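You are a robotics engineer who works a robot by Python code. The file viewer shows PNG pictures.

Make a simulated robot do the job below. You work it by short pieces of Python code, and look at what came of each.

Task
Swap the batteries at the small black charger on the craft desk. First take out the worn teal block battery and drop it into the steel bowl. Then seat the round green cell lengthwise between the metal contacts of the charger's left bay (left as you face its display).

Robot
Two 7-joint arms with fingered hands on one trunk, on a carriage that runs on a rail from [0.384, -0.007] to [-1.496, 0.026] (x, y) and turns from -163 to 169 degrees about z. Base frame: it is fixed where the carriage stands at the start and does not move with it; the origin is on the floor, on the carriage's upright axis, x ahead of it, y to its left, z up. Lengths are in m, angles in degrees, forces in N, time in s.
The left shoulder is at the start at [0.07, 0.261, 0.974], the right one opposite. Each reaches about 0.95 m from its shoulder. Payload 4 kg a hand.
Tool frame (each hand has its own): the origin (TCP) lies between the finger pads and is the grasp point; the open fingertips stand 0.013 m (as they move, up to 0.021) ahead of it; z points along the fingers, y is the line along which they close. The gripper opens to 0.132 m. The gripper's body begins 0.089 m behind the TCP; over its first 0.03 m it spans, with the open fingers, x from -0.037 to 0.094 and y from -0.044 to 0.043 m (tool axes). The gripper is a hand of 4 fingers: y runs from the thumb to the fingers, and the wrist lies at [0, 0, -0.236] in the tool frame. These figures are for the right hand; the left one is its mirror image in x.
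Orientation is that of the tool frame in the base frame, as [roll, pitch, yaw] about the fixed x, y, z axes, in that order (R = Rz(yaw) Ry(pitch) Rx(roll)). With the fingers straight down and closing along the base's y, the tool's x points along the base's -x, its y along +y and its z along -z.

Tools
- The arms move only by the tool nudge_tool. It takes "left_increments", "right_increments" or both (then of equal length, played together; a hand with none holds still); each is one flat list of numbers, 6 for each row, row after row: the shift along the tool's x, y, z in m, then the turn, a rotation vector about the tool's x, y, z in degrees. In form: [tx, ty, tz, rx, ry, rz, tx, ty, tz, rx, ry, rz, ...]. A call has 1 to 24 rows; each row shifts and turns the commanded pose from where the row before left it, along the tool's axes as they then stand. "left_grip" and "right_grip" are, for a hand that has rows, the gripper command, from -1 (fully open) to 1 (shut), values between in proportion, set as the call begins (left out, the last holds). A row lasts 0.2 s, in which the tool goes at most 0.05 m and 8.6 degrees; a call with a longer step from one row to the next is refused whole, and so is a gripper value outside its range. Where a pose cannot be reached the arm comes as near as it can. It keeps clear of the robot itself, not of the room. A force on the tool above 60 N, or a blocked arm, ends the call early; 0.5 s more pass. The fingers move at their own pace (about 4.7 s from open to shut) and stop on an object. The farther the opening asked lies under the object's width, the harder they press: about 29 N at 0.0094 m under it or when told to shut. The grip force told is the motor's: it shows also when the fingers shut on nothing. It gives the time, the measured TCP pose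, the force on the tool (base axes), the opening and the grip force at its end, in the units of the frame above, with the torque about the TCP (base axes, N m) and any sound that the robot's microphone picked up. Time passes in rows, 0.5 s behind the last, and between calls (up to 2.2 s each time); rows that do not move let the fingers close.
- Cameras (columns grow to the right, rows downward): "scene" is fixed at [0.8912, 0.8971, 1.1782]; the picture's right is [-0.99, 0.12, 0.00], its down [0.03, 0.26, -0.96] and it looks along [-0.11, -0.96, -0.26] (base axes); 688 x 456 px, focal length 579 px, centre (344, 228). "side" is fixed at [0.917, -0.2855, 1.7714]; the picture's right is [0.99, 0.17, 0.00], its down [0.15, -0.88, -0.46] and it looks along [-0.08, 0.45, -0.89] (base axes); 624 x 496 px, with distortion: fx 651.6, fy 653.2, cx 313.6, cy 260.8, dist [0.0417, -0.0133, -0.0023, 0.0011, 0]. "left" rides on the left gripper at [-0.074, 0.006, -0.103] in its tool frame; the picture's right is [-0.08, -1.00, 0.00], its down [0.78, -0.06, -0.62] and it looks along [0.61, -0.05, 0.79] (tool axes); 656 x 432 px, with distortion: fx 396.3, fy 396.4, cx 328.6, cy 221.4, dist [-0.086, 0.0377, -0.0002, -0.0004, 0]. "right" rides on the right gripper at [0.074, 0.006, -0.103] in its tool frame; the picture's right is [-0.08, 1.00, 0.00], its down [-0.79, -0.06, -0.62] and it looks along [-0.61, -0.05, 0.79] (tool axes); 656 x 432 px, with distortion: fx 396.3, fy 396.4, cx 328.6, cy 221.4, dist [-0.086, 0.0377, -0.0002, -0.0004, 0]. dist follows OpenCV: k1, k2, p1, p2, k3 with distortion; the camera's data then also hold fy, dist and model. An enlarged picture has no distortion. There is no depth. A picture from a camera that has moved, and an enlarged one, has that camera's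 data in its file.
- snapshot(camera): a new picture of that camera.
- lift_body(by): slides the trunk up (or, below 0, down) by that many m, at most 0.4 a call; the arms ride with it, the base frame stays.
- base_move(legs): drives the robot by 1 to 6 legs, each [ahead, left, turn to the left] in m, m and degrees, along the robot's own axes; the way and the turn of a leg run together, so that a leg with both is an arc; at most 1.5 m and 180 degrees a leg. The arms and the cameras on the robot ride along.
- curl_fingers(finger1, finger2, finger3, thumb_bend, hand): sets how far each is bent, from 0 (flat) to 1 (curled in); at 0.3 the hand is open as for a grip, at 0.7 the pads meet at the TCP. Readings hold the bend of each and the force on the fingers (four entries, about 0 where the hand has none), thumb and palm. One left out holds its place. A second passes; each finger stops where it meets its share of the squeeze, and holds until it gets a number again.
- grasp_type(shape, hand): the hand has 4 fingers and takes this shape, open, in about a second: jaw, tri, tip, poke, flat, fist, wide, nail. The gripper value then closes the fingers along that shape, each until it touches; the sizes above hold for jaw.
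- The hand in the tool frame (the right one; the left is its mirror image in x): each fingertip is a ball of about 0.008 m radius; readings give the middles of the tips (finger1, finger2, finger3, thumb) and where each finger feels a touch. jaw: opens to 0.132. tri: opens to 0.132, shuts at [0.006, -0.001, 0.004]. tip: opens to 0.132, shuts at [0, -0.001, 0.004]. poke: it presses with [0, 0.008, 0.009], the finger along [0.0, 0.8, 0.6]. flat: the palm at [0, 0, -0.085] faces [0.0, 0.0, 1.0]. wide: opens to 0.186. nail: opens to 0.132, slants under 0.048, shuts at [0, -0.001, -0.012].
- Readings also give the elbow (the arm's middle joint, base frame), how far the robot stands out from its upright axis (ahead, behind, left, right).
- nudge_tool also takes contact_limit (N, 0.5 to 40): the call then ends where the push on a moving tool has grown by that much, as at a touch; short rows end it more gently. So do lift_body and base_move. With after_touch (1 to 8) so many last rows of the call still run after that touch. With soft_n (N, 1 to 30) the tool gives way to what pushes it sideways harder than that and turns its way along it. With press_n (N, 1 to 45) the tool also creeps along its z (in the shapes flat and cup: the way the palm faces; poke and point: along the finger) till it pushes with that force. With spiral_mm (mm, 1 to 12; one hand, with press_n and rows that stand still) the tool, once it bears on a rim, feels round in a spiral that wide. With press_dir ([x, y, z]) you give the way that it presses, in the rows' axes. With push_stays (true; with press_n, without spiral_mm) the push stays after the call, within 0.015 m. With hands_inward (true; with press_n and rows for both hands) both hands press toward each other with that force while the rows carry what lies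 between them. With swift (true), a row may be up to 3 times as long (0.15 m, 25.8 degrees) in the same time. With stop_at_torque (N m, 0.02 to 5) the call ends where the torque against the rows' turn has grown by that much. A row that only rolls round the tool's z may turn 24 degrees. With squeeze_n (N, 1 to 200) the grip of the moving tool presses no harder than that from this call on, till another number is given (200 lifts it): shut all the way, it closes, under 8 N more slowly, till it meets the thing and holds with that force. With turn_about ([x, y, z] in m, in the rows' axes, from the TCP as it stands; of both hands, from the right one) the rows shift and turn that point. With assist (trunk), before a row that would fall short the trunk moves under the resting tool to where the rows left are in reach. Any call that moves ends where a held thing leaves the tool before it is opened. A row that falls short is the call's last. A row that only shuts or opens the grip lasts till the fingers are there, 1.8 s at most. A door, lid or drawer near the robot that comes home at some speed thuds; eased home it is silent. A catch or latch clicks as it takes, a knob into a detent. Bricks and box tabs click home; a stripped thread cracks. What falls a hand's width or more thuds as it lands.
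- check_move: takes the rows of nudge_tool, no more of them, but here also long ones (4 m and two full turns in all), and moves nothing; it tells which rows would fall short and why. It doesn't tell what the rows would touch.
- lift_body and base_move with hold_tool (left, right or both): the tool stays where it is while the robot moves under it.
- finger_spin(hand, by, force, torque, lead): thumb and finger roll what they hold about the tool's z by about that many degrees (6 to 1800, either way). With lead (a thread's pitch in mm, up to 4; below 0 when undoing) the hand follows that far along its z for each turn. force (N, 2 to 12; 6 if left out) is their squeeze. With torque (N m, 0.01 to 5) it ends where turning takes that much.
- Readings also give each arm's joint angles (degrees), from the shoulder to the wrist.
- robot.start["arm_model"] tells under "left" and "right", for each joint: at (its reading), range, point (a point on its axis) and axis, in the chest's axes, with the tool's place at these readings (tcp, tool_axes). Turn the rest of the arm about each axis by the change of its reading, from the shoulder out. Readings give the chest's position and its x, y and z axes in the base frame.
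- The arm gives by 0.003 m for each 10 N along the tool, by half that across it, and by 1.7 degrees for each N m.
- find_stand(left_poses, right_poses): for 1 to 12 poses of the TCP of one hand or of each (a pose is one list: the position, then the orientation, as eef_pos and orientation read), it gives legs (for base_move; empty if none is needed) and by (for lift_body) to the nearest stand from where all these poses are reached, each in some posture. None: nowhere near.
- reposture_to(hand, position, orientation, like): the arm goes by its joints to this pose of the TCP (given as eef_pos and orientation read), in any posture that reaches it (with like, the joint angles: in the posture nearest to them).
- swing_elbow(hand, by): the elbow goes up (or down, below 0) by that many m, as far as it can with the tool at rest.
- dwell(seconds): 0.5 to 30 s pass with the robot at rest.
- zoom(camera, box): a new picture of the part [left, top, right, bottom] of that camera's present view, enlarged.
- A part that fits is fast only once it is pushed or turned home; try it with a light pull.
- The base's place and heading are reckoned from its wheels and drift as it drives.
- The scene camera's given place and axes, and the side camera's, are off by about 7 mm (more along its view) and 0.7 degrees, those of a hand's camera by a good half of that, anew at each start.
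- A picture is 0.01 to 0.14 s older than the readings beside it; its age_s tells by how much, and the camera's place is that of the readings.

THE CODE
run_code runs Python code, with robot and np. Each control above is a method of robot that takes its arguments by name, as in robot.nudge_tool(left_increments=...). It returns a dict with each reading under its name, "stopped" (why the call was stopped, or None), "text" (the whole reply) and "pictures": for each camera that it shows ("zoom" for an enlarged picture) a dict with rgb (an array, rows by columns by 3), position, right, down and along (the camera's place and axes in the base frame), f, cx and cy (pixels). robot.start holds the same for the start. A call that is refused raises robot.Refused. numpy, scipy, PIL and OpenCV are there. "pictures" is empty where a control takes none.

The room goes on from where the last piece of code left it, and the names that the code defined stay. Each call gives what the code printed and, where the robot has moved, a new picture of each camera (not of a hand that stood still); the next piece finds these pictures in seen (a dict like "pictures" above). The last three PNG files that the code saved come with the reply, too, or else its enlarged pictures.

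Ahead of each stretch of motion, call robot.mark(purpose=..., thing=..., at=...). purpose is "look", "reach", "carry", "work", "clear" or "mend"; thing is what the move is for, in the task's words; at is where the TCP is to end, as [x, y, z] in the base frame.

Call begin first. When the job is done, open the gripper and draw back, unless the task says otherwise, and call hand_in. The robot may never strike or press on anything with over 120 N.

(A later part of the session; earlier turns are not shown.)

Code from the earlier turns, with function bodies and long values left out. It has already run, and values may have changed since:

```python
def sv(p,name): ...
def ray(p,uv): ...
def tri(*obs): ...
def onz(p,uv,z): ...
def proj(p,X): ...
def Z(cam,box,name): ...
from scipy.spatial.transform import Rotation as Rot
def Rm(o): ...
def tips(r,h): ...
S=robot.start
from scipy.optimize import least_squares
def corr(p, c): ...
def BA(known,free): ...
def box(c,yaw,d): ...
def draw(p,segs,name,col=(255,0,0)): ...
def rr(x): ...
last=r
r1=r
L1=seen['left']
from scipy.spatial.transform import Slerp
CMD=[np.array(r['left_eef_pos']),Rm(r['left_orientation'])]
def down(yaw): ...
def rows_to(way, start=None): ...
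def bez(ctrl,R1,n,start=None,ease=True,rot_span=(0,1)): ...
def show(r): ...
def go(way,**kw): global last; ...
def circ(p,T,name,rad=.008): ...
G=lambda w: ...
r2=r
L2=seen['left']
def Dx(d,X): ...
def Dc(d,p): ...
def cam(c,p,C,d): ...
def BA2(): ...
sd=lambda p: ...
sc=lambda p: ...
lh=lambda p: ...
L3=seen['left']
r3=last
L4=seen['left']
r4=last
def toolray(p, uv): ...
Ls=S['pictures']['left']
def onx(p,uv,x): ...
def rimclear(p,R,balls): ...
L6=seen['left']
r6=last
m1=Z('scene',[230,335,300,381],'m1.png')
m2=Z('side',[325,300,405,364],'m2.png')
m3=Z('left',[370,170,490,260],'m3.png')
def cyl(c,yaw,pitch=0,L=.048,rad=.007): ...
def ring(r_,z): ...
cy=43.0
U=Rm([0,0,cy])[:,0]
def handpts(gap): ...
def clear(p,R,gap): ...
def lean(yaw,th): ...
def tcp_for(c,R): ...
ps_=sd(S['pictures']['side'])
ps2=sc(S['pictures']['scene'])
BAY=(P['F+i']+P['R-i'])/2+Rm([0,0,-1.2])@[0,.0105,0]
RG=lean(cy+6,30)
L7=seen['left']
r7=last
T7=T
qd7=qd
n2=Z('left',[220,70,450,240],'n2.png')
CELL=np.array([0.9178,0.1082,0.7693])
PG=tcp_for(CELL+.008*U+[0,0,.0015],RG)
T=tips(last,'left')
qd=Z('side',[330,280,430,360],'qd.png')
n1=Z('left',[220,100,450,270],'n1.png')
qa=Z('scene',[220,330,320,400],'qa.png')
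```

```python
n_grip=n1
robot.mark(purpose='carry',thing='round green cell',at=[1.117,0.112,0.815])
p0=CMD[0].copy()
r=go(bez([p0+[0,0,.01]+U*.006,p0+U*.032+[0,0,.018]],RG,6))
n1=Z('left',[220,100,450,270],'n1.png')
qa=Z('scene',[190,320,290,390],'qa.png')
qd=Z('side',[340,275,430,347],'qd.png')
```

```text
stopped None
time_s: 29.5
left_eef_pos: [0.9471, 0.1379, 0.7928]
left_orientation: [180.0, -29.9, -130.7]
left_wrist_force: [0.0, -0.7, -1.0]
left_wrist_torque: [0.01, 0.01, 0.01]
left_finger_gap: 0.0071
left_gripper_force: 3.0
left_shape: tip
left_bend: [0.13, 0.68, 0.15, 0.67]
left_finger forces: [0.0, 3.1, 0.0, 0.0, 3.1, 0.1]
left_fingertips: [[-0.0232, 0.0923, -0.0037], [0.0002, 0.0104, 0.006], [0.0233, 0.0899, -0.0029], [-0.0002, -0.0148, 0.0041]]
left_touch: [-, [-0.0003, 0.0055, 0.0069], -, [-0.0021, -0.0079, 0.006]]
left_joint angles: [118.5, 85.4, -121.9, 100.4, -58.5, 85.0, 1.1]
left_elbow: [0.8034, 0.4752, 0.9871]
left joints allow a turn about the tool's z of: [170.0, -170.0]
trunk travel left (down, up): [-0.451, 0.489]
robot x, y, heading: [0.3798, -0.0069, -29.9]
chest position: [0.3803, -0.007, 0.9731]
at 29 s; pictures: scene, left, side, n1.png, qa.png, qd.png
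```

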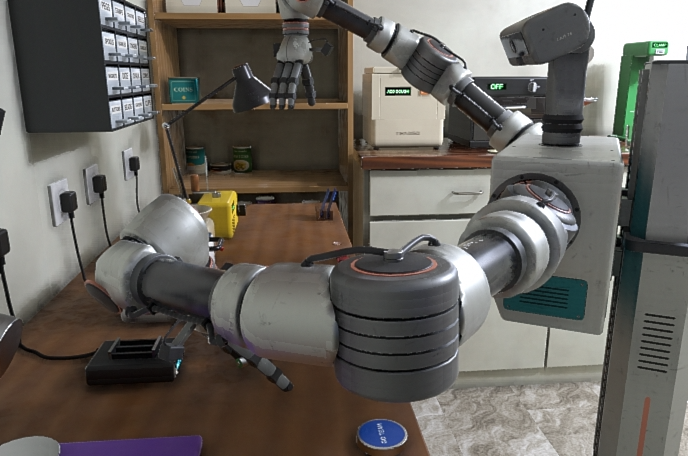

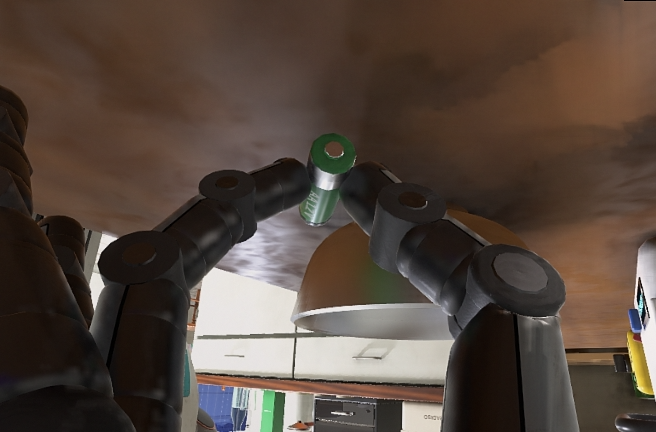

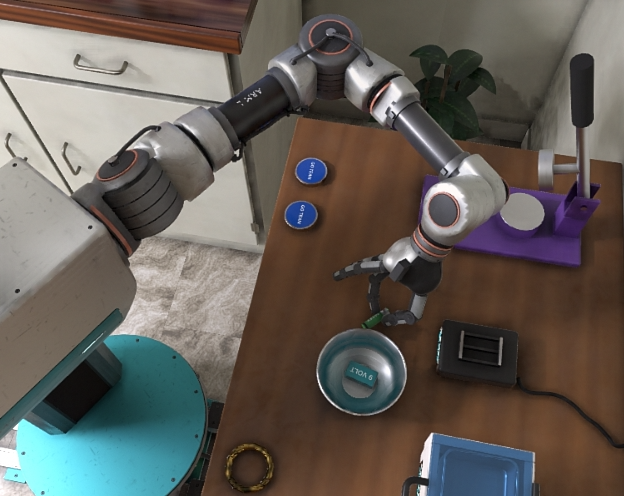

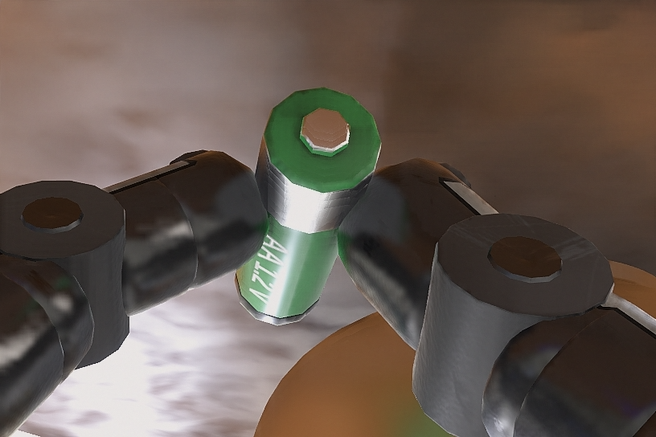

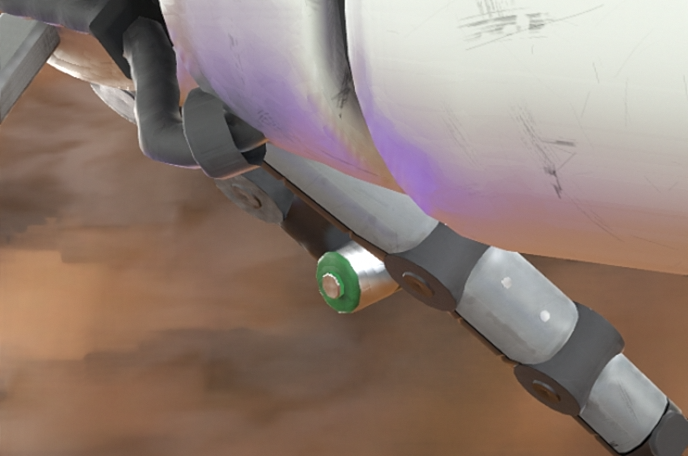

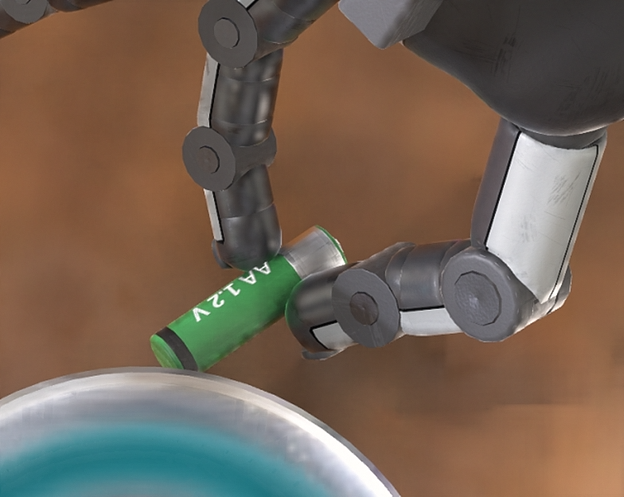

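```python
r8=last;n8=n1
F,e1=tri((lh(n1),(322,140)),(sd(qd),(331,246)),(sc(qa),(338,282)));B,e2=tri((lh(n1),(277,285)),(sd(qd),(169,355)))
print(F,e1,B,e2,np.linalg.norm(F-B));ax=(F-B)/np.linalg.norm(F-B);print(np.degrees([np.arctan2(ax[1],ax[0]),np.arcsin(ax[2])]))
Rn=CMD[1];pn=(CMD[0]+np.array(r8['left_eef_pos']))/2;print(CMD[0],r8['left_eef_pos'])
cT=Rn.T@((F+B)/2+ax*.001-pn);aT=Rn.T@ax;print(cT,aT)
def place_pose(cT,aT,c,yaw=-1.2,pitch=0):
    s=least_squares(lambda x:lean(*x)@aT-Rm([0,-pitch,yaw])[:,0],[5,30]).x;R=lean(*s);return np.array(c)-R@cT,R,s
PB,RB,s_=place_pose(cT,aT,BAY+[0,0,.024]);print(PB,s_,'wrist',PB-RB[:,2]*.236)
p0=CMD[0].copy()
way=bez([p0+[.025,.02,.045],PB+[-.05,.01,.03],PB+[0,0,.025],PB],RB,16)
for p,R in way:
    q=p+handpts(.008)@R.T; over=q[(q[:,0]>1.04)&(q[:,0]<1.175)&(q[:,1]<.15)&(q[:,1]>.05)]
    print(p,round(1000*clear(p,R,.008)),'cell',p+R@cT,'lowest over charger',over[:,2].min().round(3) if len(over) else None)
print(robot.check_move(left_increments=rows_to(way+[(PB-[0,0,.02],RB)]))['text'])
```

```text
[0.958  0.1444 0.7863] [0.0005, 0.0003, 0.0002] [0.9242 0.1111 0.7854] [0.0004, 0.0004] 0.04747592950425483
[44.6077  1.0943]
[0.9483 0.1376 0.7933] [0.9471, 0.1379, 0.7928]
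[ 0.0059 -0.0017  0.0116] [-0.8538 -0.0766 -0.515 ]
[1.1181 0.1127 0.8299] [ 3.1915 31.0976] wrist [1.2398 0.1195 1.032 ]
[0.9493 0.1384 0.7951] 33 cell [0.9433 0.1291 0.788 ] lowest over charger None
[0.9528 0.1403 0.8   ] 35 cell [0.9465 0.1311 0.7929] lowest over charger None
[0.9592 0.1422 0.8072] 38 cell [0.9526 0.1333 0.8001] lowest over charger None
[0.9689 0.1432 0.8154] 42 cell [0.9619 0.1347 0.8083] lowest over charger None
[0.9816 0.1428 0.8236] 46 cell [0.974  0.1347 0.8165] lowest over charger 0.853
[0.9965 0.1411 0.8311] 52 cell [0.9885 0.1335 0.824 ] lowest over charger 0.851
[1.0131 0.1382 0.8375] 60 cell [1.0045 0.1312 0.8305] lowest over charger 0.845
[1.0306 0.1345 0.8427] 70 cell [1.0215 0.1282 0.8357] lowest over charger 0.835
[1.0483 0.1303 0.8465] 80 cell [1.0387 0.1246 0.8395] lowest over charger 0.834
[1.0656 0.1259 0.8488] 92 cell [1.0557 0.121  0.8418] lowest over charger 0.836
[1.0819 0.1217 0.8493] 103 cell [1.0716 0.1174 0.8423] lowest over charger 0.837
[1.0965 0.1179 0.8478] 113 cell [1.0859 0.1143 0.8409] lowest over charger 0.835
[1.1083 0.1149 0.8441] 121 cell [1.0975 0.1119 0.8371] lowest over charger 0.832
[1.1156 0.1132 0.838 ] 126 cell [1.1048 0.1105 0.831 ] lowest over charger 0.826
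[1.1179 0.1127 0.8321] 127 cell [1.107  0.1103 0.8252] lowest over charger 0.82
[1.1181 0.1127 0.8299] 127 cell [1.1072 0.1104 0.823 ] lowest over charger 0.817
every row is in reach
left fingertips at the last pose, as now bent (base frame): [[1.134, 0.207, 0.802], [1.114, 0.125, 0.805], [1.094, 0.203, 0.825], [1.116, 0.099, 0.807]]
at 29 s; pictures: scene, side
```

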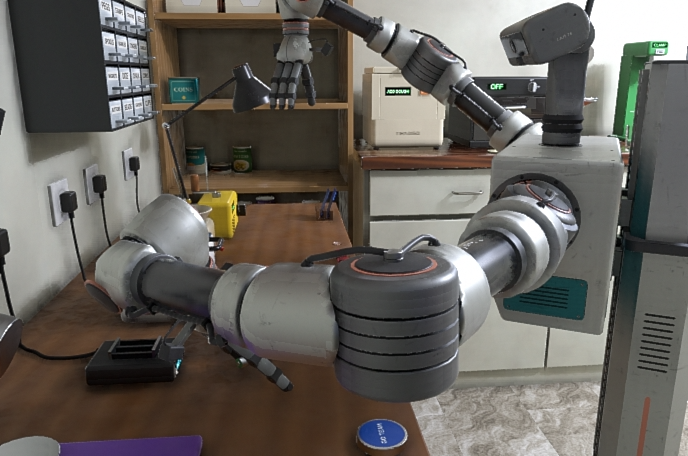

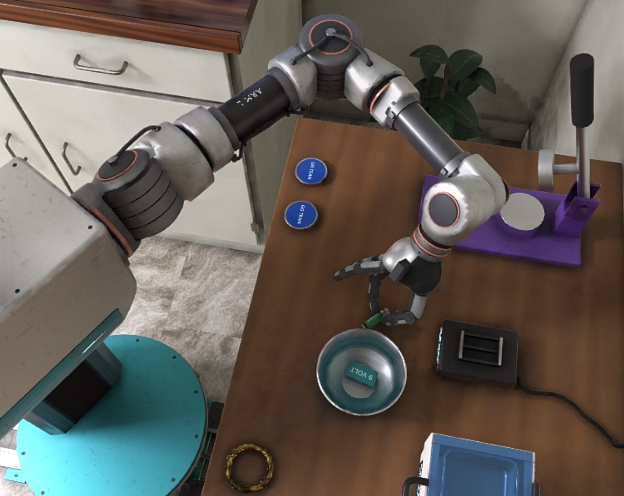

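```python
die=tri((ps_,(546,170)),(ps2,(4,346)));print('die',die)
def ony(p,uv,y):
    o,d=ray(p,uv);return o+d*(y-o[1])/d[1]
print('plate',onz(ps_,(425,176),.775),onz(ps_,(417,237),.775))
yl=0.352
lev=[ony(ps_,u,yl) for u in[(582,58),(583,90),(583,125),(585,160),(585,197),(546,170)]];print(lev)
sh=np.array([0.3803,-0.007,0.973])+Rm([0,0,-29.9])@[.07,.261,0]
def arm(p,R,ez=1.0):
    w=p-R[:,2]*.236
    e=least_squares(lambda e:[np.linalg.norm(e-sh)-.374,np.linalg.norm(e-w)-.333,e[2]-ez],[.85,.45,1.]).x
    a=np.cross(w-e,R[:,2]);a/=np.linalg.norm(a);return e,w,a
e,w,a=arm(CMD[0],CMD[1],.987);print(e,w,a,[proj(ps_,w+a*k) for k in(0,.08,.1,.12)])
for p,R in way[::2]+way[-1:]:
    e,w,a=arm(p,R);h=w+a*.075
    print(w,h,'to press',round(min(np.linalg.norm(h-q) for q in lev),3))
```

```text
die (array([1.1613, 0.356 , 0.9293]), [0.0027, 0.0027])
plate [0.9936 0.426  0.775 ] [0.992  0.2963 0.775 ]
[array([1.134 , 0.352 , 1.1647]), array([1.1542, 0.352 , 1.1119]), array([1.1776, 0.352 , 1.0465]), array([1.207 , 0.352 , 0.9722]), array([1.24  , 0.352 , 0.8803]), array([1.1618, 0.352 , 0.9366])]
[0.805  0.4758 0.987 ] [1.0257 0.2267 0.9976] [ 0.6605  0.5638 -0.4958] [array([458.16  , 205.2217]), array([491.549 , 198.7827]), array([499.3638, 197.2738]), array([506.9821, 195.8022])]
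[1.0276 0.2268 0.9994] [1.076  0.2702 0.9621] to press 0.121
[1.0433 0.2254 1.0114] [1.0913 0.2691 0.9738] to press 0.115
[1.0749 0.2164 1.0275] [1.1222 0.2609 0.9898] to press 0.113
[1.1165 0.1983 1.041 ] [1.1623 0.2448 1.004 ] to press 0.116
[1.1601 0.1746 1.0495] [1.2036 0.2249 1.0146] to press 0.134
[1.1995 0.1503 1.0519] [1.239  0.2061 1.0211] to press 0.157
[1.2288 0.1305 1.0463] [1.2631 0.1923 1.0212] to press 0.176
[1.2395 0.1206 1.0343] [1.2709 0.1852 1.0129] to press 0.183
[1.2398 0.1195 1.032 ] [1.2711 0.1843 1.011 ] to press 0.184
at 29 s; pictures: none, as the robot has not moved
```

```python
way=bez([p0+[.025,.0,.05],PB+[-.05,.0,.03],PB+[0,0,.025],PB],RB,17,rot_span=(0,.8))
print([round(1000*clear(p,R,.008)) for p,R in way])
print([round(min(np.linalg.norm(arm(p,R)[1]+arm(p,R)[2]*.075-q) for q in lev),3) for p,R in way])
robot.mark(purpose='carry',thing='round green cell',at=[float(PB[0]),float(PB[1]),0.815])
r=go(way)
n1=Z('left',[200,40,470,260],'n1.png')
qa=Z('scene',[80,310,190,383],'qa.png')
qd=Z('side',[440,300,530,372],'qd.png')
```

```text
[33, 32, 32, 34, 36, 40, 47, 56, 67, 79, 90, 102, 112, 121, 126, 127, 127]
[np.float64(0.122), np.float64(0.121), np.float64(0.12), np.float64(0.12), np.float64(0.123), np.float64(0.129), np.float64(0.132), np.float64(0.139), np.float64(0.149), np.float64(0.161), np.float64(0.173), np.float64(0.184), np.float64(0.186), np.float64(0.186), np.float64(0.185), np.float64(0.184), np.float64(0.184)]
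stopped None
time_s: 33.3
left_eef_pos: [1.1181, 0.1135, 0.8304]
left_orientation: [179.8, -30.9, -176.8]
left_wrist_force: [0.0, -0.3, -1.9]
left_wrist_torque: [0.0, 0.0, 0.01]
left_finger_gap: 0.0072
left_gripper_force: 2.6
left_shape: tip
left_bend: [0.16, 0.68, 0.15, 0.67]
left_finger forces: [0.1, 3.0, 0.1, 0.1, 2.9, 0.0]
left_fingertips: [[-0.0237, 0.0885, -0.0022], [0.0002, 0.0104, 0.006], [0.0236, 0.0886, -0.0023], [-0.0008, -0.0146, 0.0032]]
left_touch: [-, [-0.0011, 0.0051, 0.0071], -, [-0.002, -0.0074, 0.0059]]
left_joint angles: [104.9, 44.0, -123.2, 35.5, -54.0, 114.9, -67.3]
left_elbow: [0.9295, 0.2537, 1.0309]
left joints allow a turn about the tool's z of: [100.0, -240.0]
trunk travel left (down, up): [-0.451, 0.489]
robot x, y, heading: [0.3798, -0.0069, -29.9]
chest position: [0.3802, -0.007, 0.9727]
at 33 s; pictures: scene, left, side, n1.png, qa.png, qd.png
```

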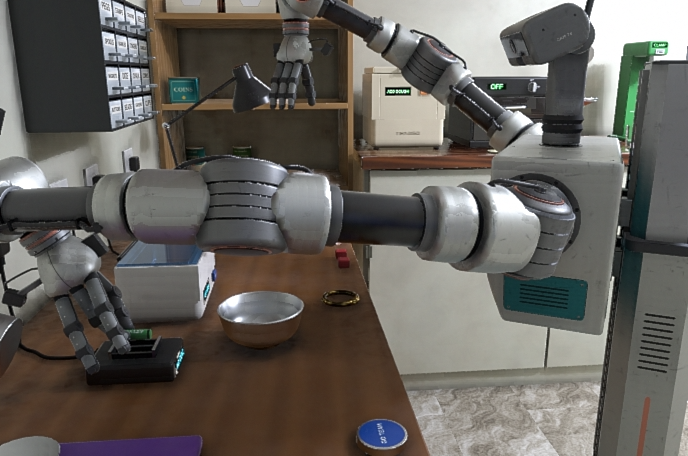

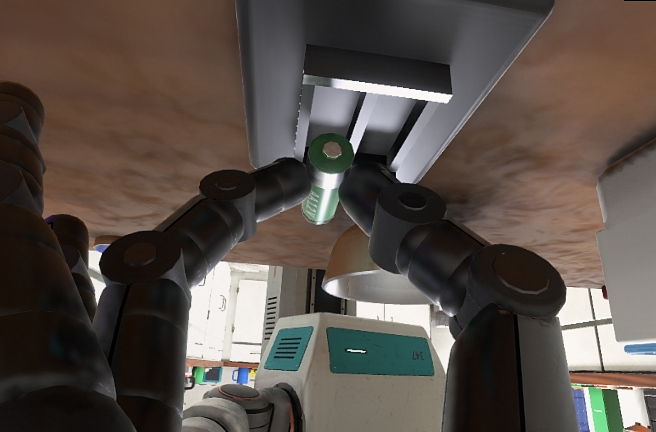

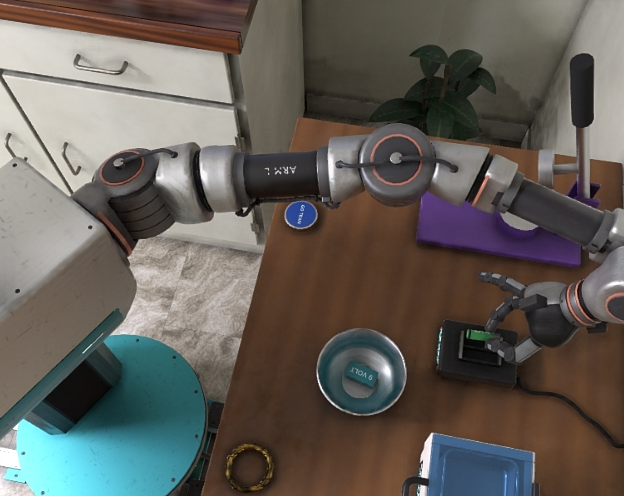

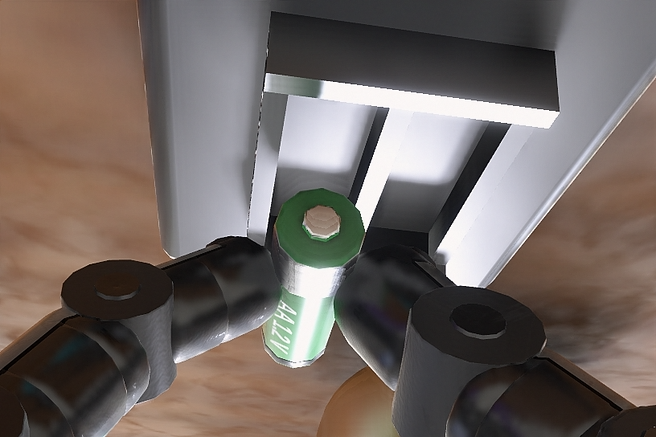

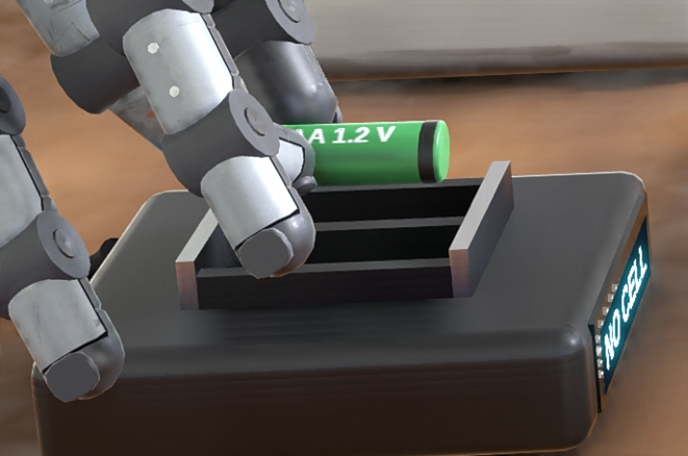

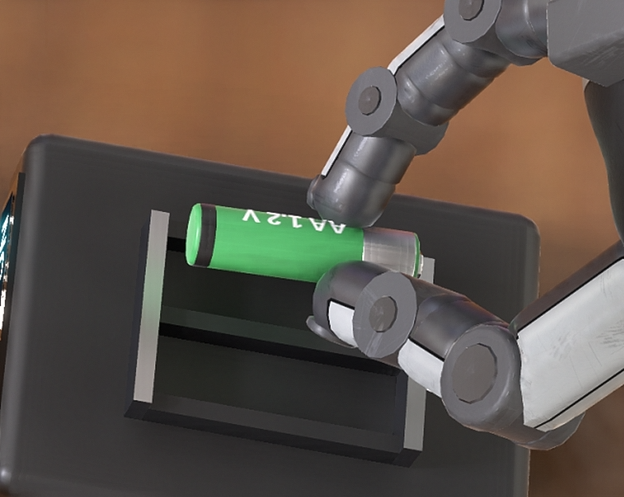

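```python
r9=last;n9=n1;qa9=qa;qd9=qd
print('F+i',tri((sd(qd),(169,212)),(sc(qa),(449,250))),'R+o',tri((sd(qd),(435,259)),(sc(qa),(176,262))),'F-i',tri((sd(qd),(152,402)),(sc(qa),(493,162))))
B,e=tri((sd(qd),(193,235)),(sc(qa),(443,151)));print('flat end',B,e)
print('flat end +hand',tri((sd(qd),(193,235)),(sc(qa),(443,151)),(lh(n1),(295,337))))
print('hand view plate',[onz(lh(n1),u,.8039) for u in[(266,73),(264,91),(560,110),(549,127)]])
F,e=tri((sd(qd),(415,265)),(lh(n1),(320,228)));print('nub face',F,e)
print('side only',onz(sd(qd),(415,265),B[2]),'top edge',onz(sd(qd),(204,203),B[2]),onz(sd(qd),(414,232),B[2]))
ax=(F-B)/np.linalg.norm(F-B);print(np.linalg.norm(F-B),np.degrees([np.arctan2(ax[1],ax[0]),np.arcsin(ax[2])]))
sg=cyl(BAY+[-.001,0,.024],-1.2)
draw(sd(qd),sg,'o1.png');draw(sc(qa),sg,'o2.png');draw(lh(n1),sg+box([1.137,0.0993,0.798],-1.2,[.004,.046,.012]),'o3.png');
```

```text
F+i (array([1.0794, 0.1235, 0.8037]), [0.0, 0.0]) R+o (array([1.1394, 0.1222, 0.8038]), [0.0002, 0.0002]) F-i (array([1.0786, 0.0775, 0.8037]), [0.0, 0.0])
flat end [1.0818 0.1111 0.8224] [0.0001, 0.0001]
flat end +hand (array([1.082 , 0.111 , 0.8216]), [0.0005, 0.0007, 0.0008])
hand view plate [array([1.1428, 0.1217, 0.8039]), array([1.1388, 0.1218, 0.8039]), array([1.1421, 0.076 , 0.8039]), array([1.1379, 0.076 , 0.8039])]
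nub face [1.1309 0.1118 0.8225] [0.0004, 0.0004]
side only [1.1309 0.1123 0.8224] top edge [1.0838 0.1192 0.8224] [1.1303 0.1201 0.8224]
0.04918436020332546 [0.805  0.1645]
at 33 s; pictures: o1.png, o2.png, o3.png
```

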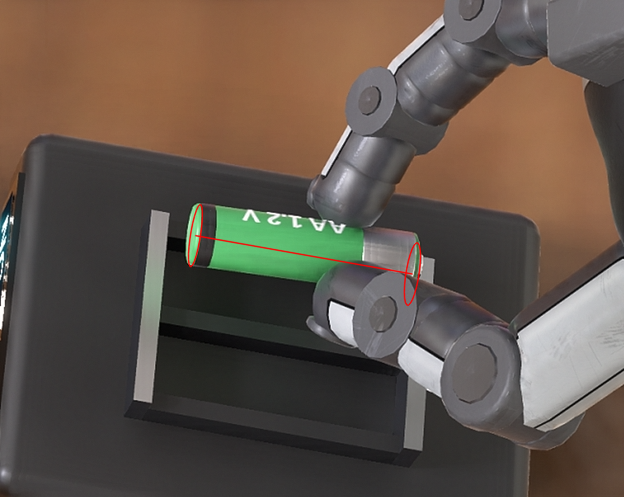

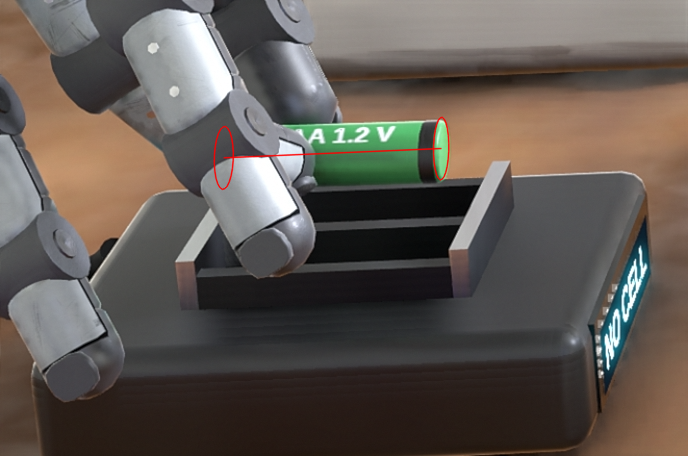

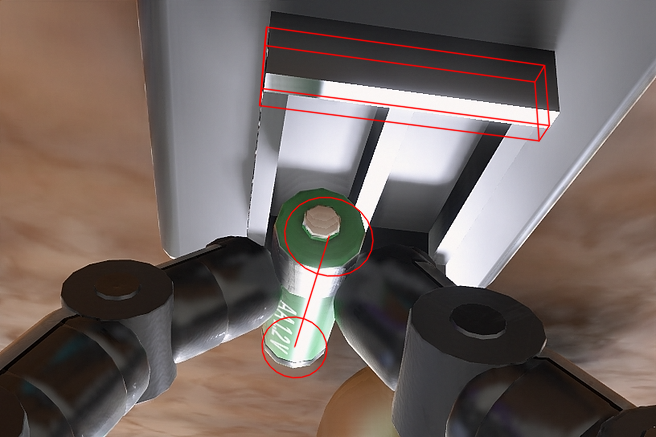

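```python
cc=np.array([1.107,0.1116,0.8224]);dR=Rm([0,0,-2.3])
RB=dR@CMD[1];PB=np.array([1.107,0.1104,0.8224])+dR@(CMD[0]-cc)
sl=Slerp([0,1],Rot.from_matrix([CMD[1],RB]));p0=CMD[0].copy()
way=[(p0+(PB-p0)*a-[0,0,d],sl(a).as_matrix()) for a,d in[(.35,.002),(.75,.0055),(1,.009),(1,.0115),(1,.013),(1,.014),(1,.015),(1,.016),(1,.0168),(1,.0176),(1,.0184)]]
robot.mark(purpose='carry',thing='round green cell',at=[float(v) for v in way[-1][0]])
r=go(way,contact_limit=2.5)
n1=Z('left',[200,60,470,280],'n1.png')
qa=Z('scene',[80,310,190,383],'qa.png')
qd=Z('side',[440,300,530,372],'qd.png')
```

```text
stopped None
time_s: 35.6
left_eef_pos: [1.1167, 0.112, 0.8126]
left_orientation: [180.0, -30.9, -179.1]
left_wrist_force: [-0.5, -0.2, 1.9]
left_wrist_torque: [0.03, -0.02, 0.0]
left_finger_gap: 0.0072
left_gripper_force: 3.0
left_shape: tip
left_bend: [0.15, 0.68, 0.15, 0.67]
left_finger forces: [0.0, 5.5, 0.0, 0.0, 2.9, 0.1]
left_fingertips: [[-0.0231, 0.0893, -0.0032], [0.0002, 0.0104, 0.006], [0.0236, 0.0886, -0.0023], [0.0, -0.0151, 0.0039]]
left_touch: [-, [-0.0019, 0.0076, 0.0111], -, [-0.0021, -0.0074, 0.0066]]
left_joint angles: [103.3, 43.7, -123.1, 35.8, -54.7, 113.6, -69.4]
left_elbow: [0.9361, 0.2485, 1.0224]
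left joints allow a turn about the tool's z of: [100.0, -240.0]
trunk travel left (down, up): [-0.451, 0.489]
robot x, y, heading: [0.3798, -0.0069, -29.9]
chest position: [0.38, -0.0071, 0.9728]
at 36 s; pictures: scene, left, side, n1.png, qa.png, qd.png
```

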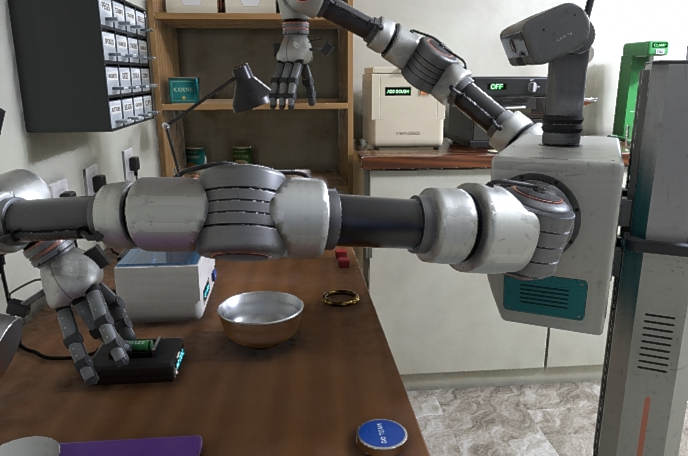

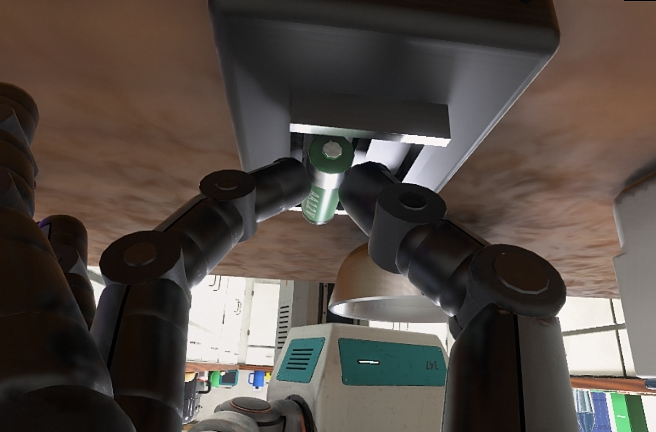

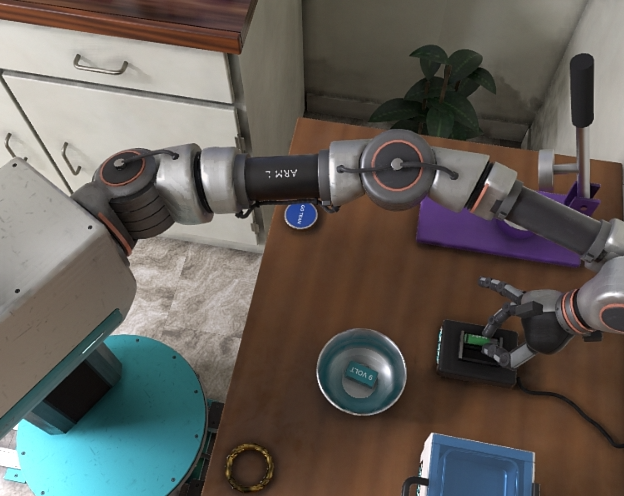

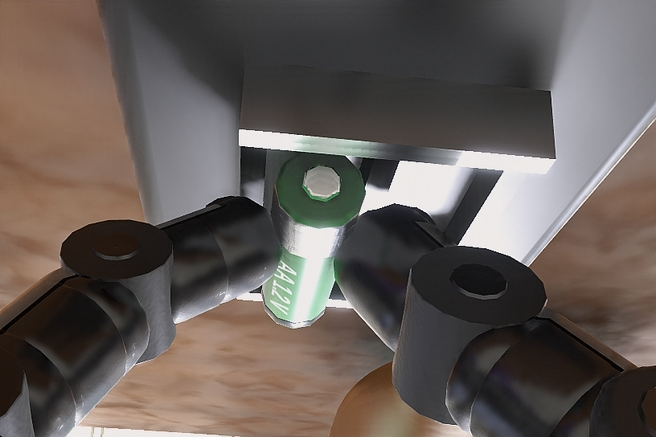

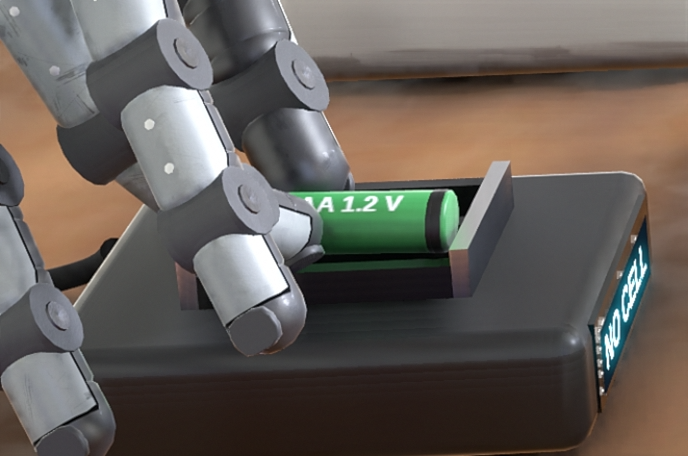

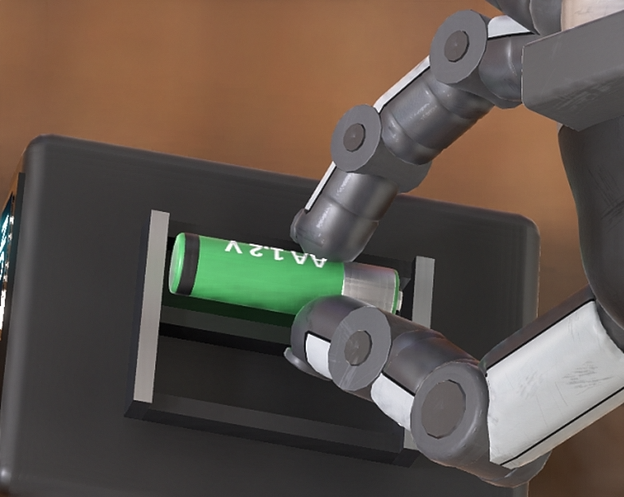

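```python
B,e=tri((sd(qd),(176,263)),(sc(qa),(451,220)));F=onz(sd(qd),(396,301),B[2]);print(B,e,F)
if abs(B[1]-.111)<.002 and abs(F[1]-.1099)<.002:
    robot.mark(purpose='clear',thing='round green cell',at=[float(v) for v in CMD[0]])
    r=go([(CMD[0].copy(),CMD[1])],left_grip=G(0.022))
    n1=Z('left',[200,60,470,280],'n1.png')
    qa=Z('scene',[80,310,190,383],'qa.png')
    qd=Z('side',[430,300,530,380],'qd.png')
```

```text
[1.0815 0.1109 0.8051] [0.0, 0.0] [1.131  0.1101 0.8051]
stopped None
time_s: 37.1
left_eef_pos: [1.1171, 0.1119, 0.8116]
left_orientation: [180.0, -30.9, -179.1]
left_wrist_force: [0.3, 1.3, 0.1]
left_mean force: [0.0, -0.07, 2.05]
left_wrist_torque: [-0.05, 0.0, -0.01]
left_finger_gap: 0.0228
left_gripper_force: 0.1
left_shape: tip
left_bend: [0.01, 0.63, 0.04, 0.63]
left_finger forces: [0.0, 0.0, 0.0, 0.0, 0.0, 0.1]
left_fingertips: [[-0.0234, 0.1023, -0.011], [-0.0003, 0.0196, 0.0047], [0.023, 0.0999, -0.0101], [0.0004, -0.0204, 0.0047]]
left_joint angles: [103.1, 43.8, -123.0, 36.0, -54.7, 113.4, -69.4]
left_elbow: [0.9361, 0.2485, 1.0224]
left joints allow a turn about the tool's z of: [100.0, -240.0]
trunk travel left (down, up): [-0.451, 0.489]
robot x, y, heading: [0.3798, -0.0069, -29.9]
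chest position: [0.3803, -0.007, 0.9727]
at 37 s; pictures: scene, left, side, n1.png, qa.png, qd.png
```

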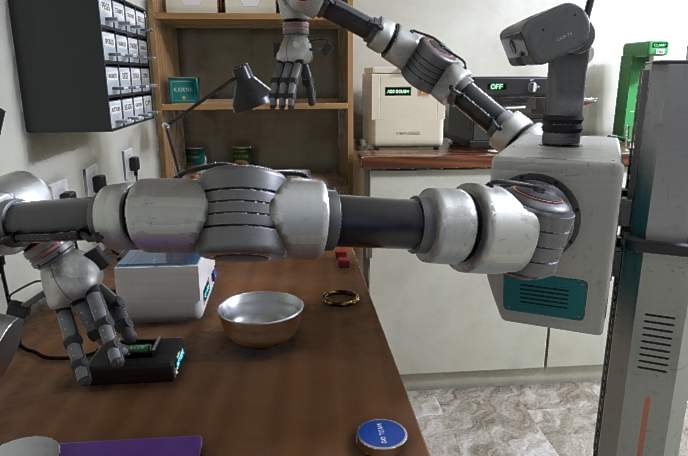

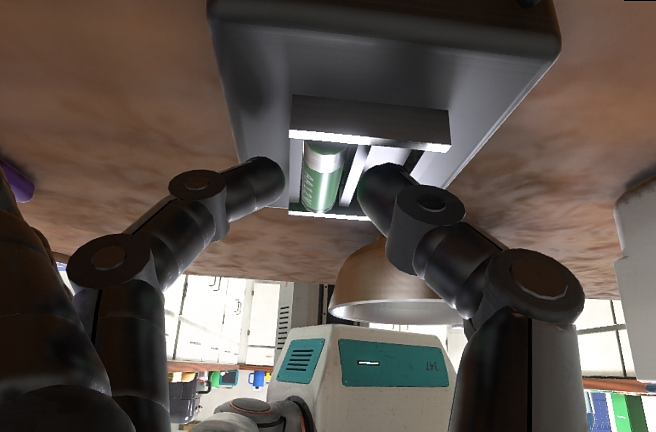

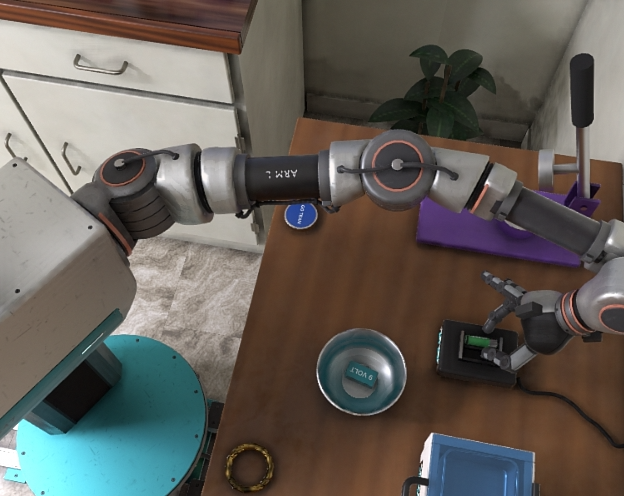

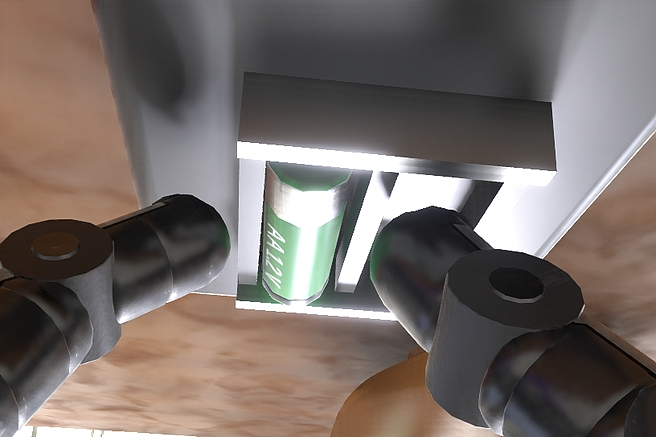

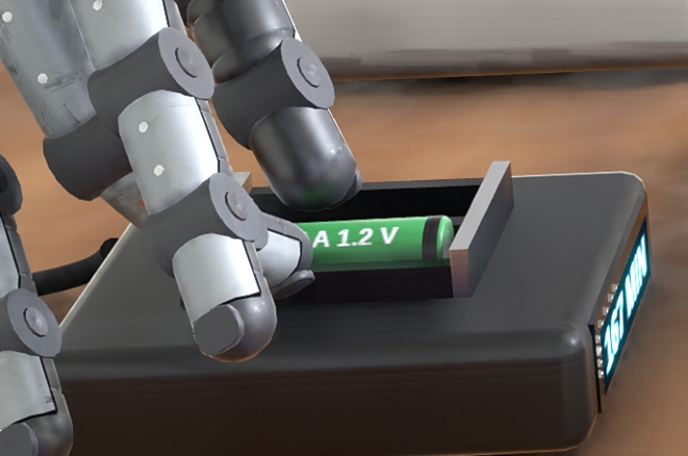

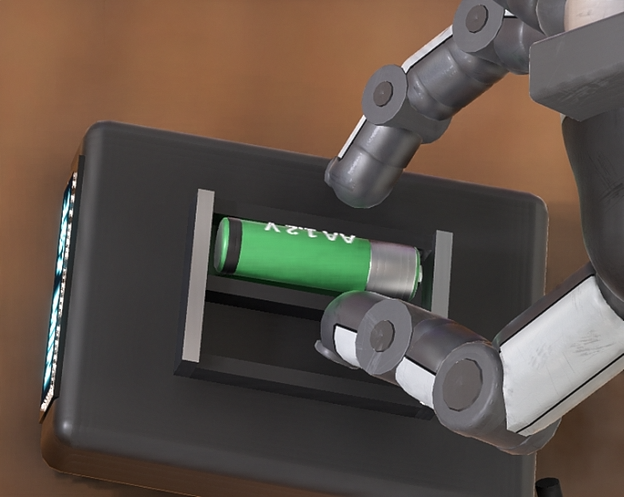

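```python
p0=CMD[0].copy();END=[1.04,0.09,0.97]
way=bez([p0+[0,0,.09],END],down(-8),11)
c=robot.check_move(left_increments=rows_to(way));print(c['text'])
if c['text'].startswith('every row'):
    robot.mark(purpose='clear',thing='round green cell',at=END)
    r=go(way,left_grip=-1)
    f1=Z('side',[420,300,540,400],'f1.png');f2=Z('scene',[65,315,195,400],'f2.png');f3=Z('side',[300,315,430,425],'f3.png')
```

```text
every row is in reach
left fingertips at the last pose, as now bent (base frame): [[1.076, 0.189, 0.981], [1.042, 0.111, 0.965], [1.03, 0.193, 0.98], [1.037, 0.07, 0.966]]
stopped None
time_s: 39.7
left_eef_pos: [1.0404, 0.0909, 0.9713]
left_orientation: [180.0, 0.1, 172.2]
left_wrist_force: [-0.2, -0.4, 0.0]
left_wrist_torque: [0.02, 0.01, -0.01]
left_finger_gap: 0.1314
left_gripper_force: 0.1
left_shape: tip
left_bend: [0.01, 0.3, 0.02, 0.3]
left_finger forces: [0.1, 0.1, 0.0, 0.0, 0.1, 0.0]
left_fingertips: [[-0.0228, 0.1036, -0.0121], [0.0002, 0.0735, 0.0048], [0.0229, 0.1016, -0.0119], [0.0001, -0.0759, 0.004]]
left_joint angles: [134.8, 57.6, -118.7, 82.0, -69.0, 103.3, -46.9]
left_elbow: [0.8656, 0.3597, 1.1173]
left joints allow a turn about the tool's z of: [120.0, -220.0]
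trunk travel left (down, up): [-0.451, 0.489]
robot x, y, heading: [0.3798, -0.0069, -29.9]
chest position: [0.38, -0.006, 0.9728]
at 40 s; pictures: scene, left, side, f1.png, f2.png, f3.png
```

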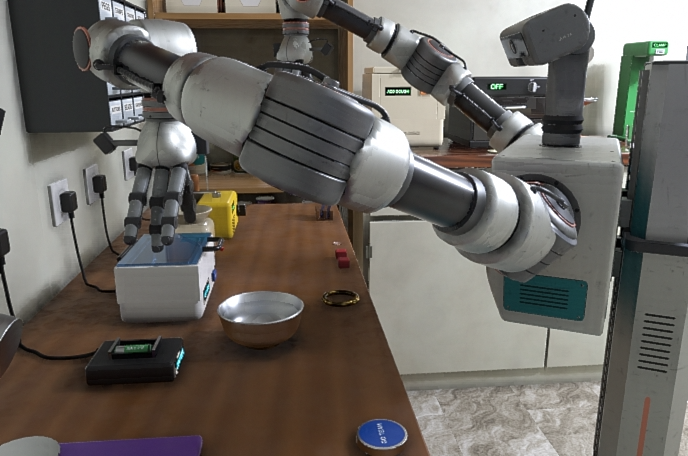

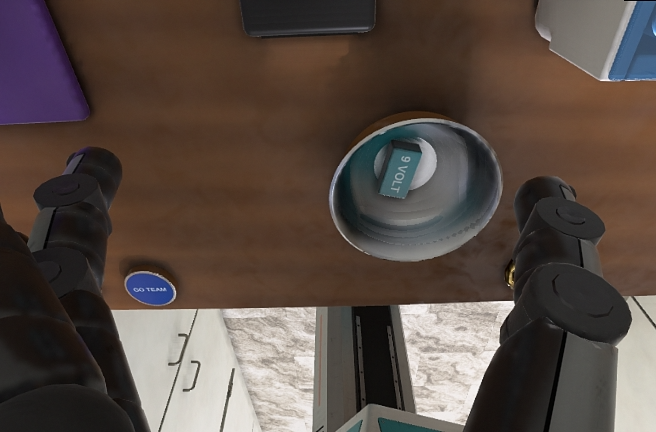

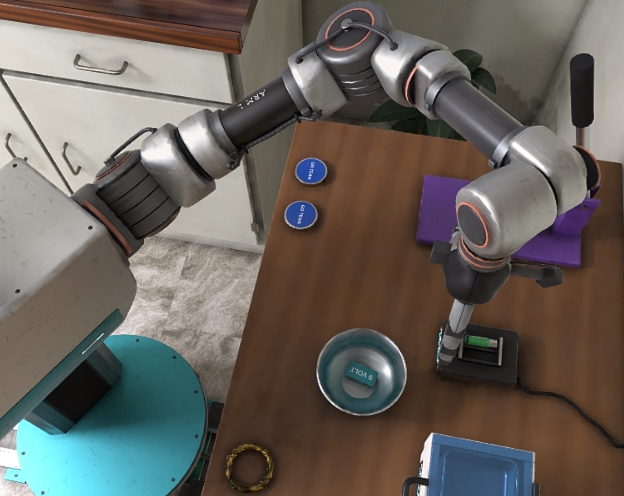

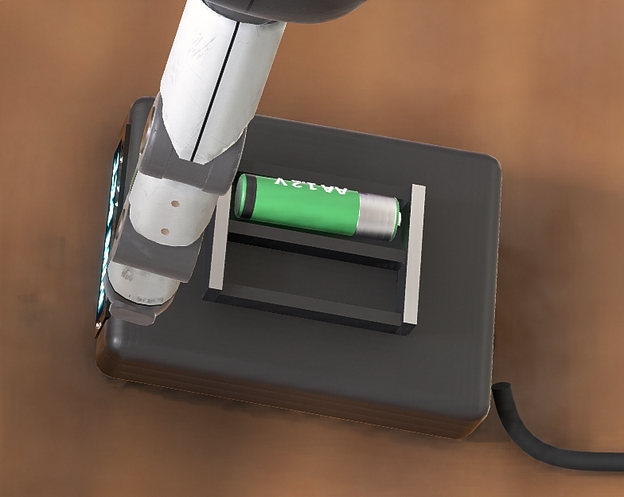

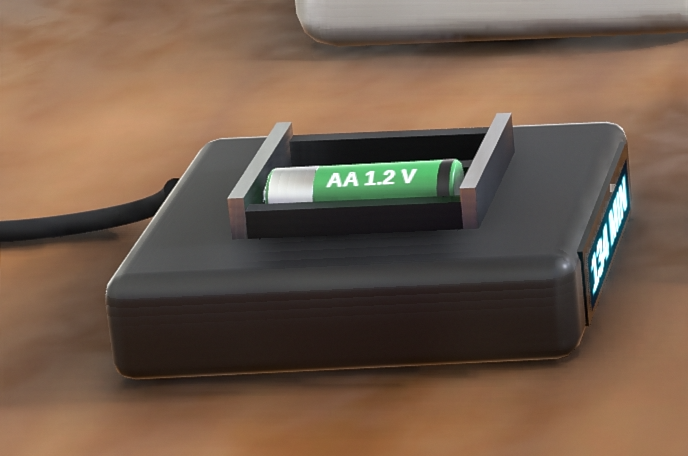

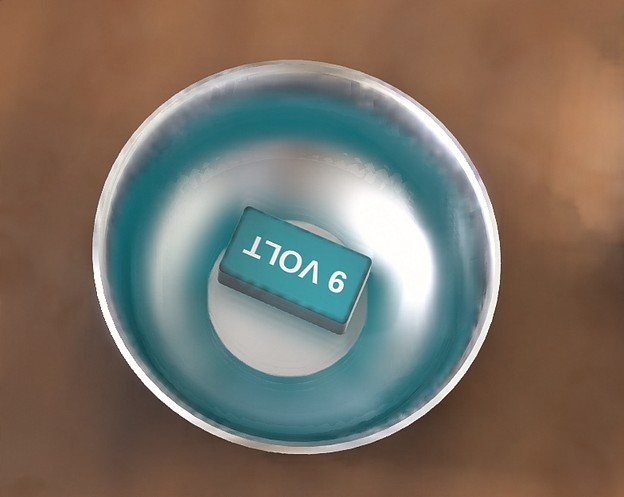

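Request:
hand_in()

```text
Handed in.
```

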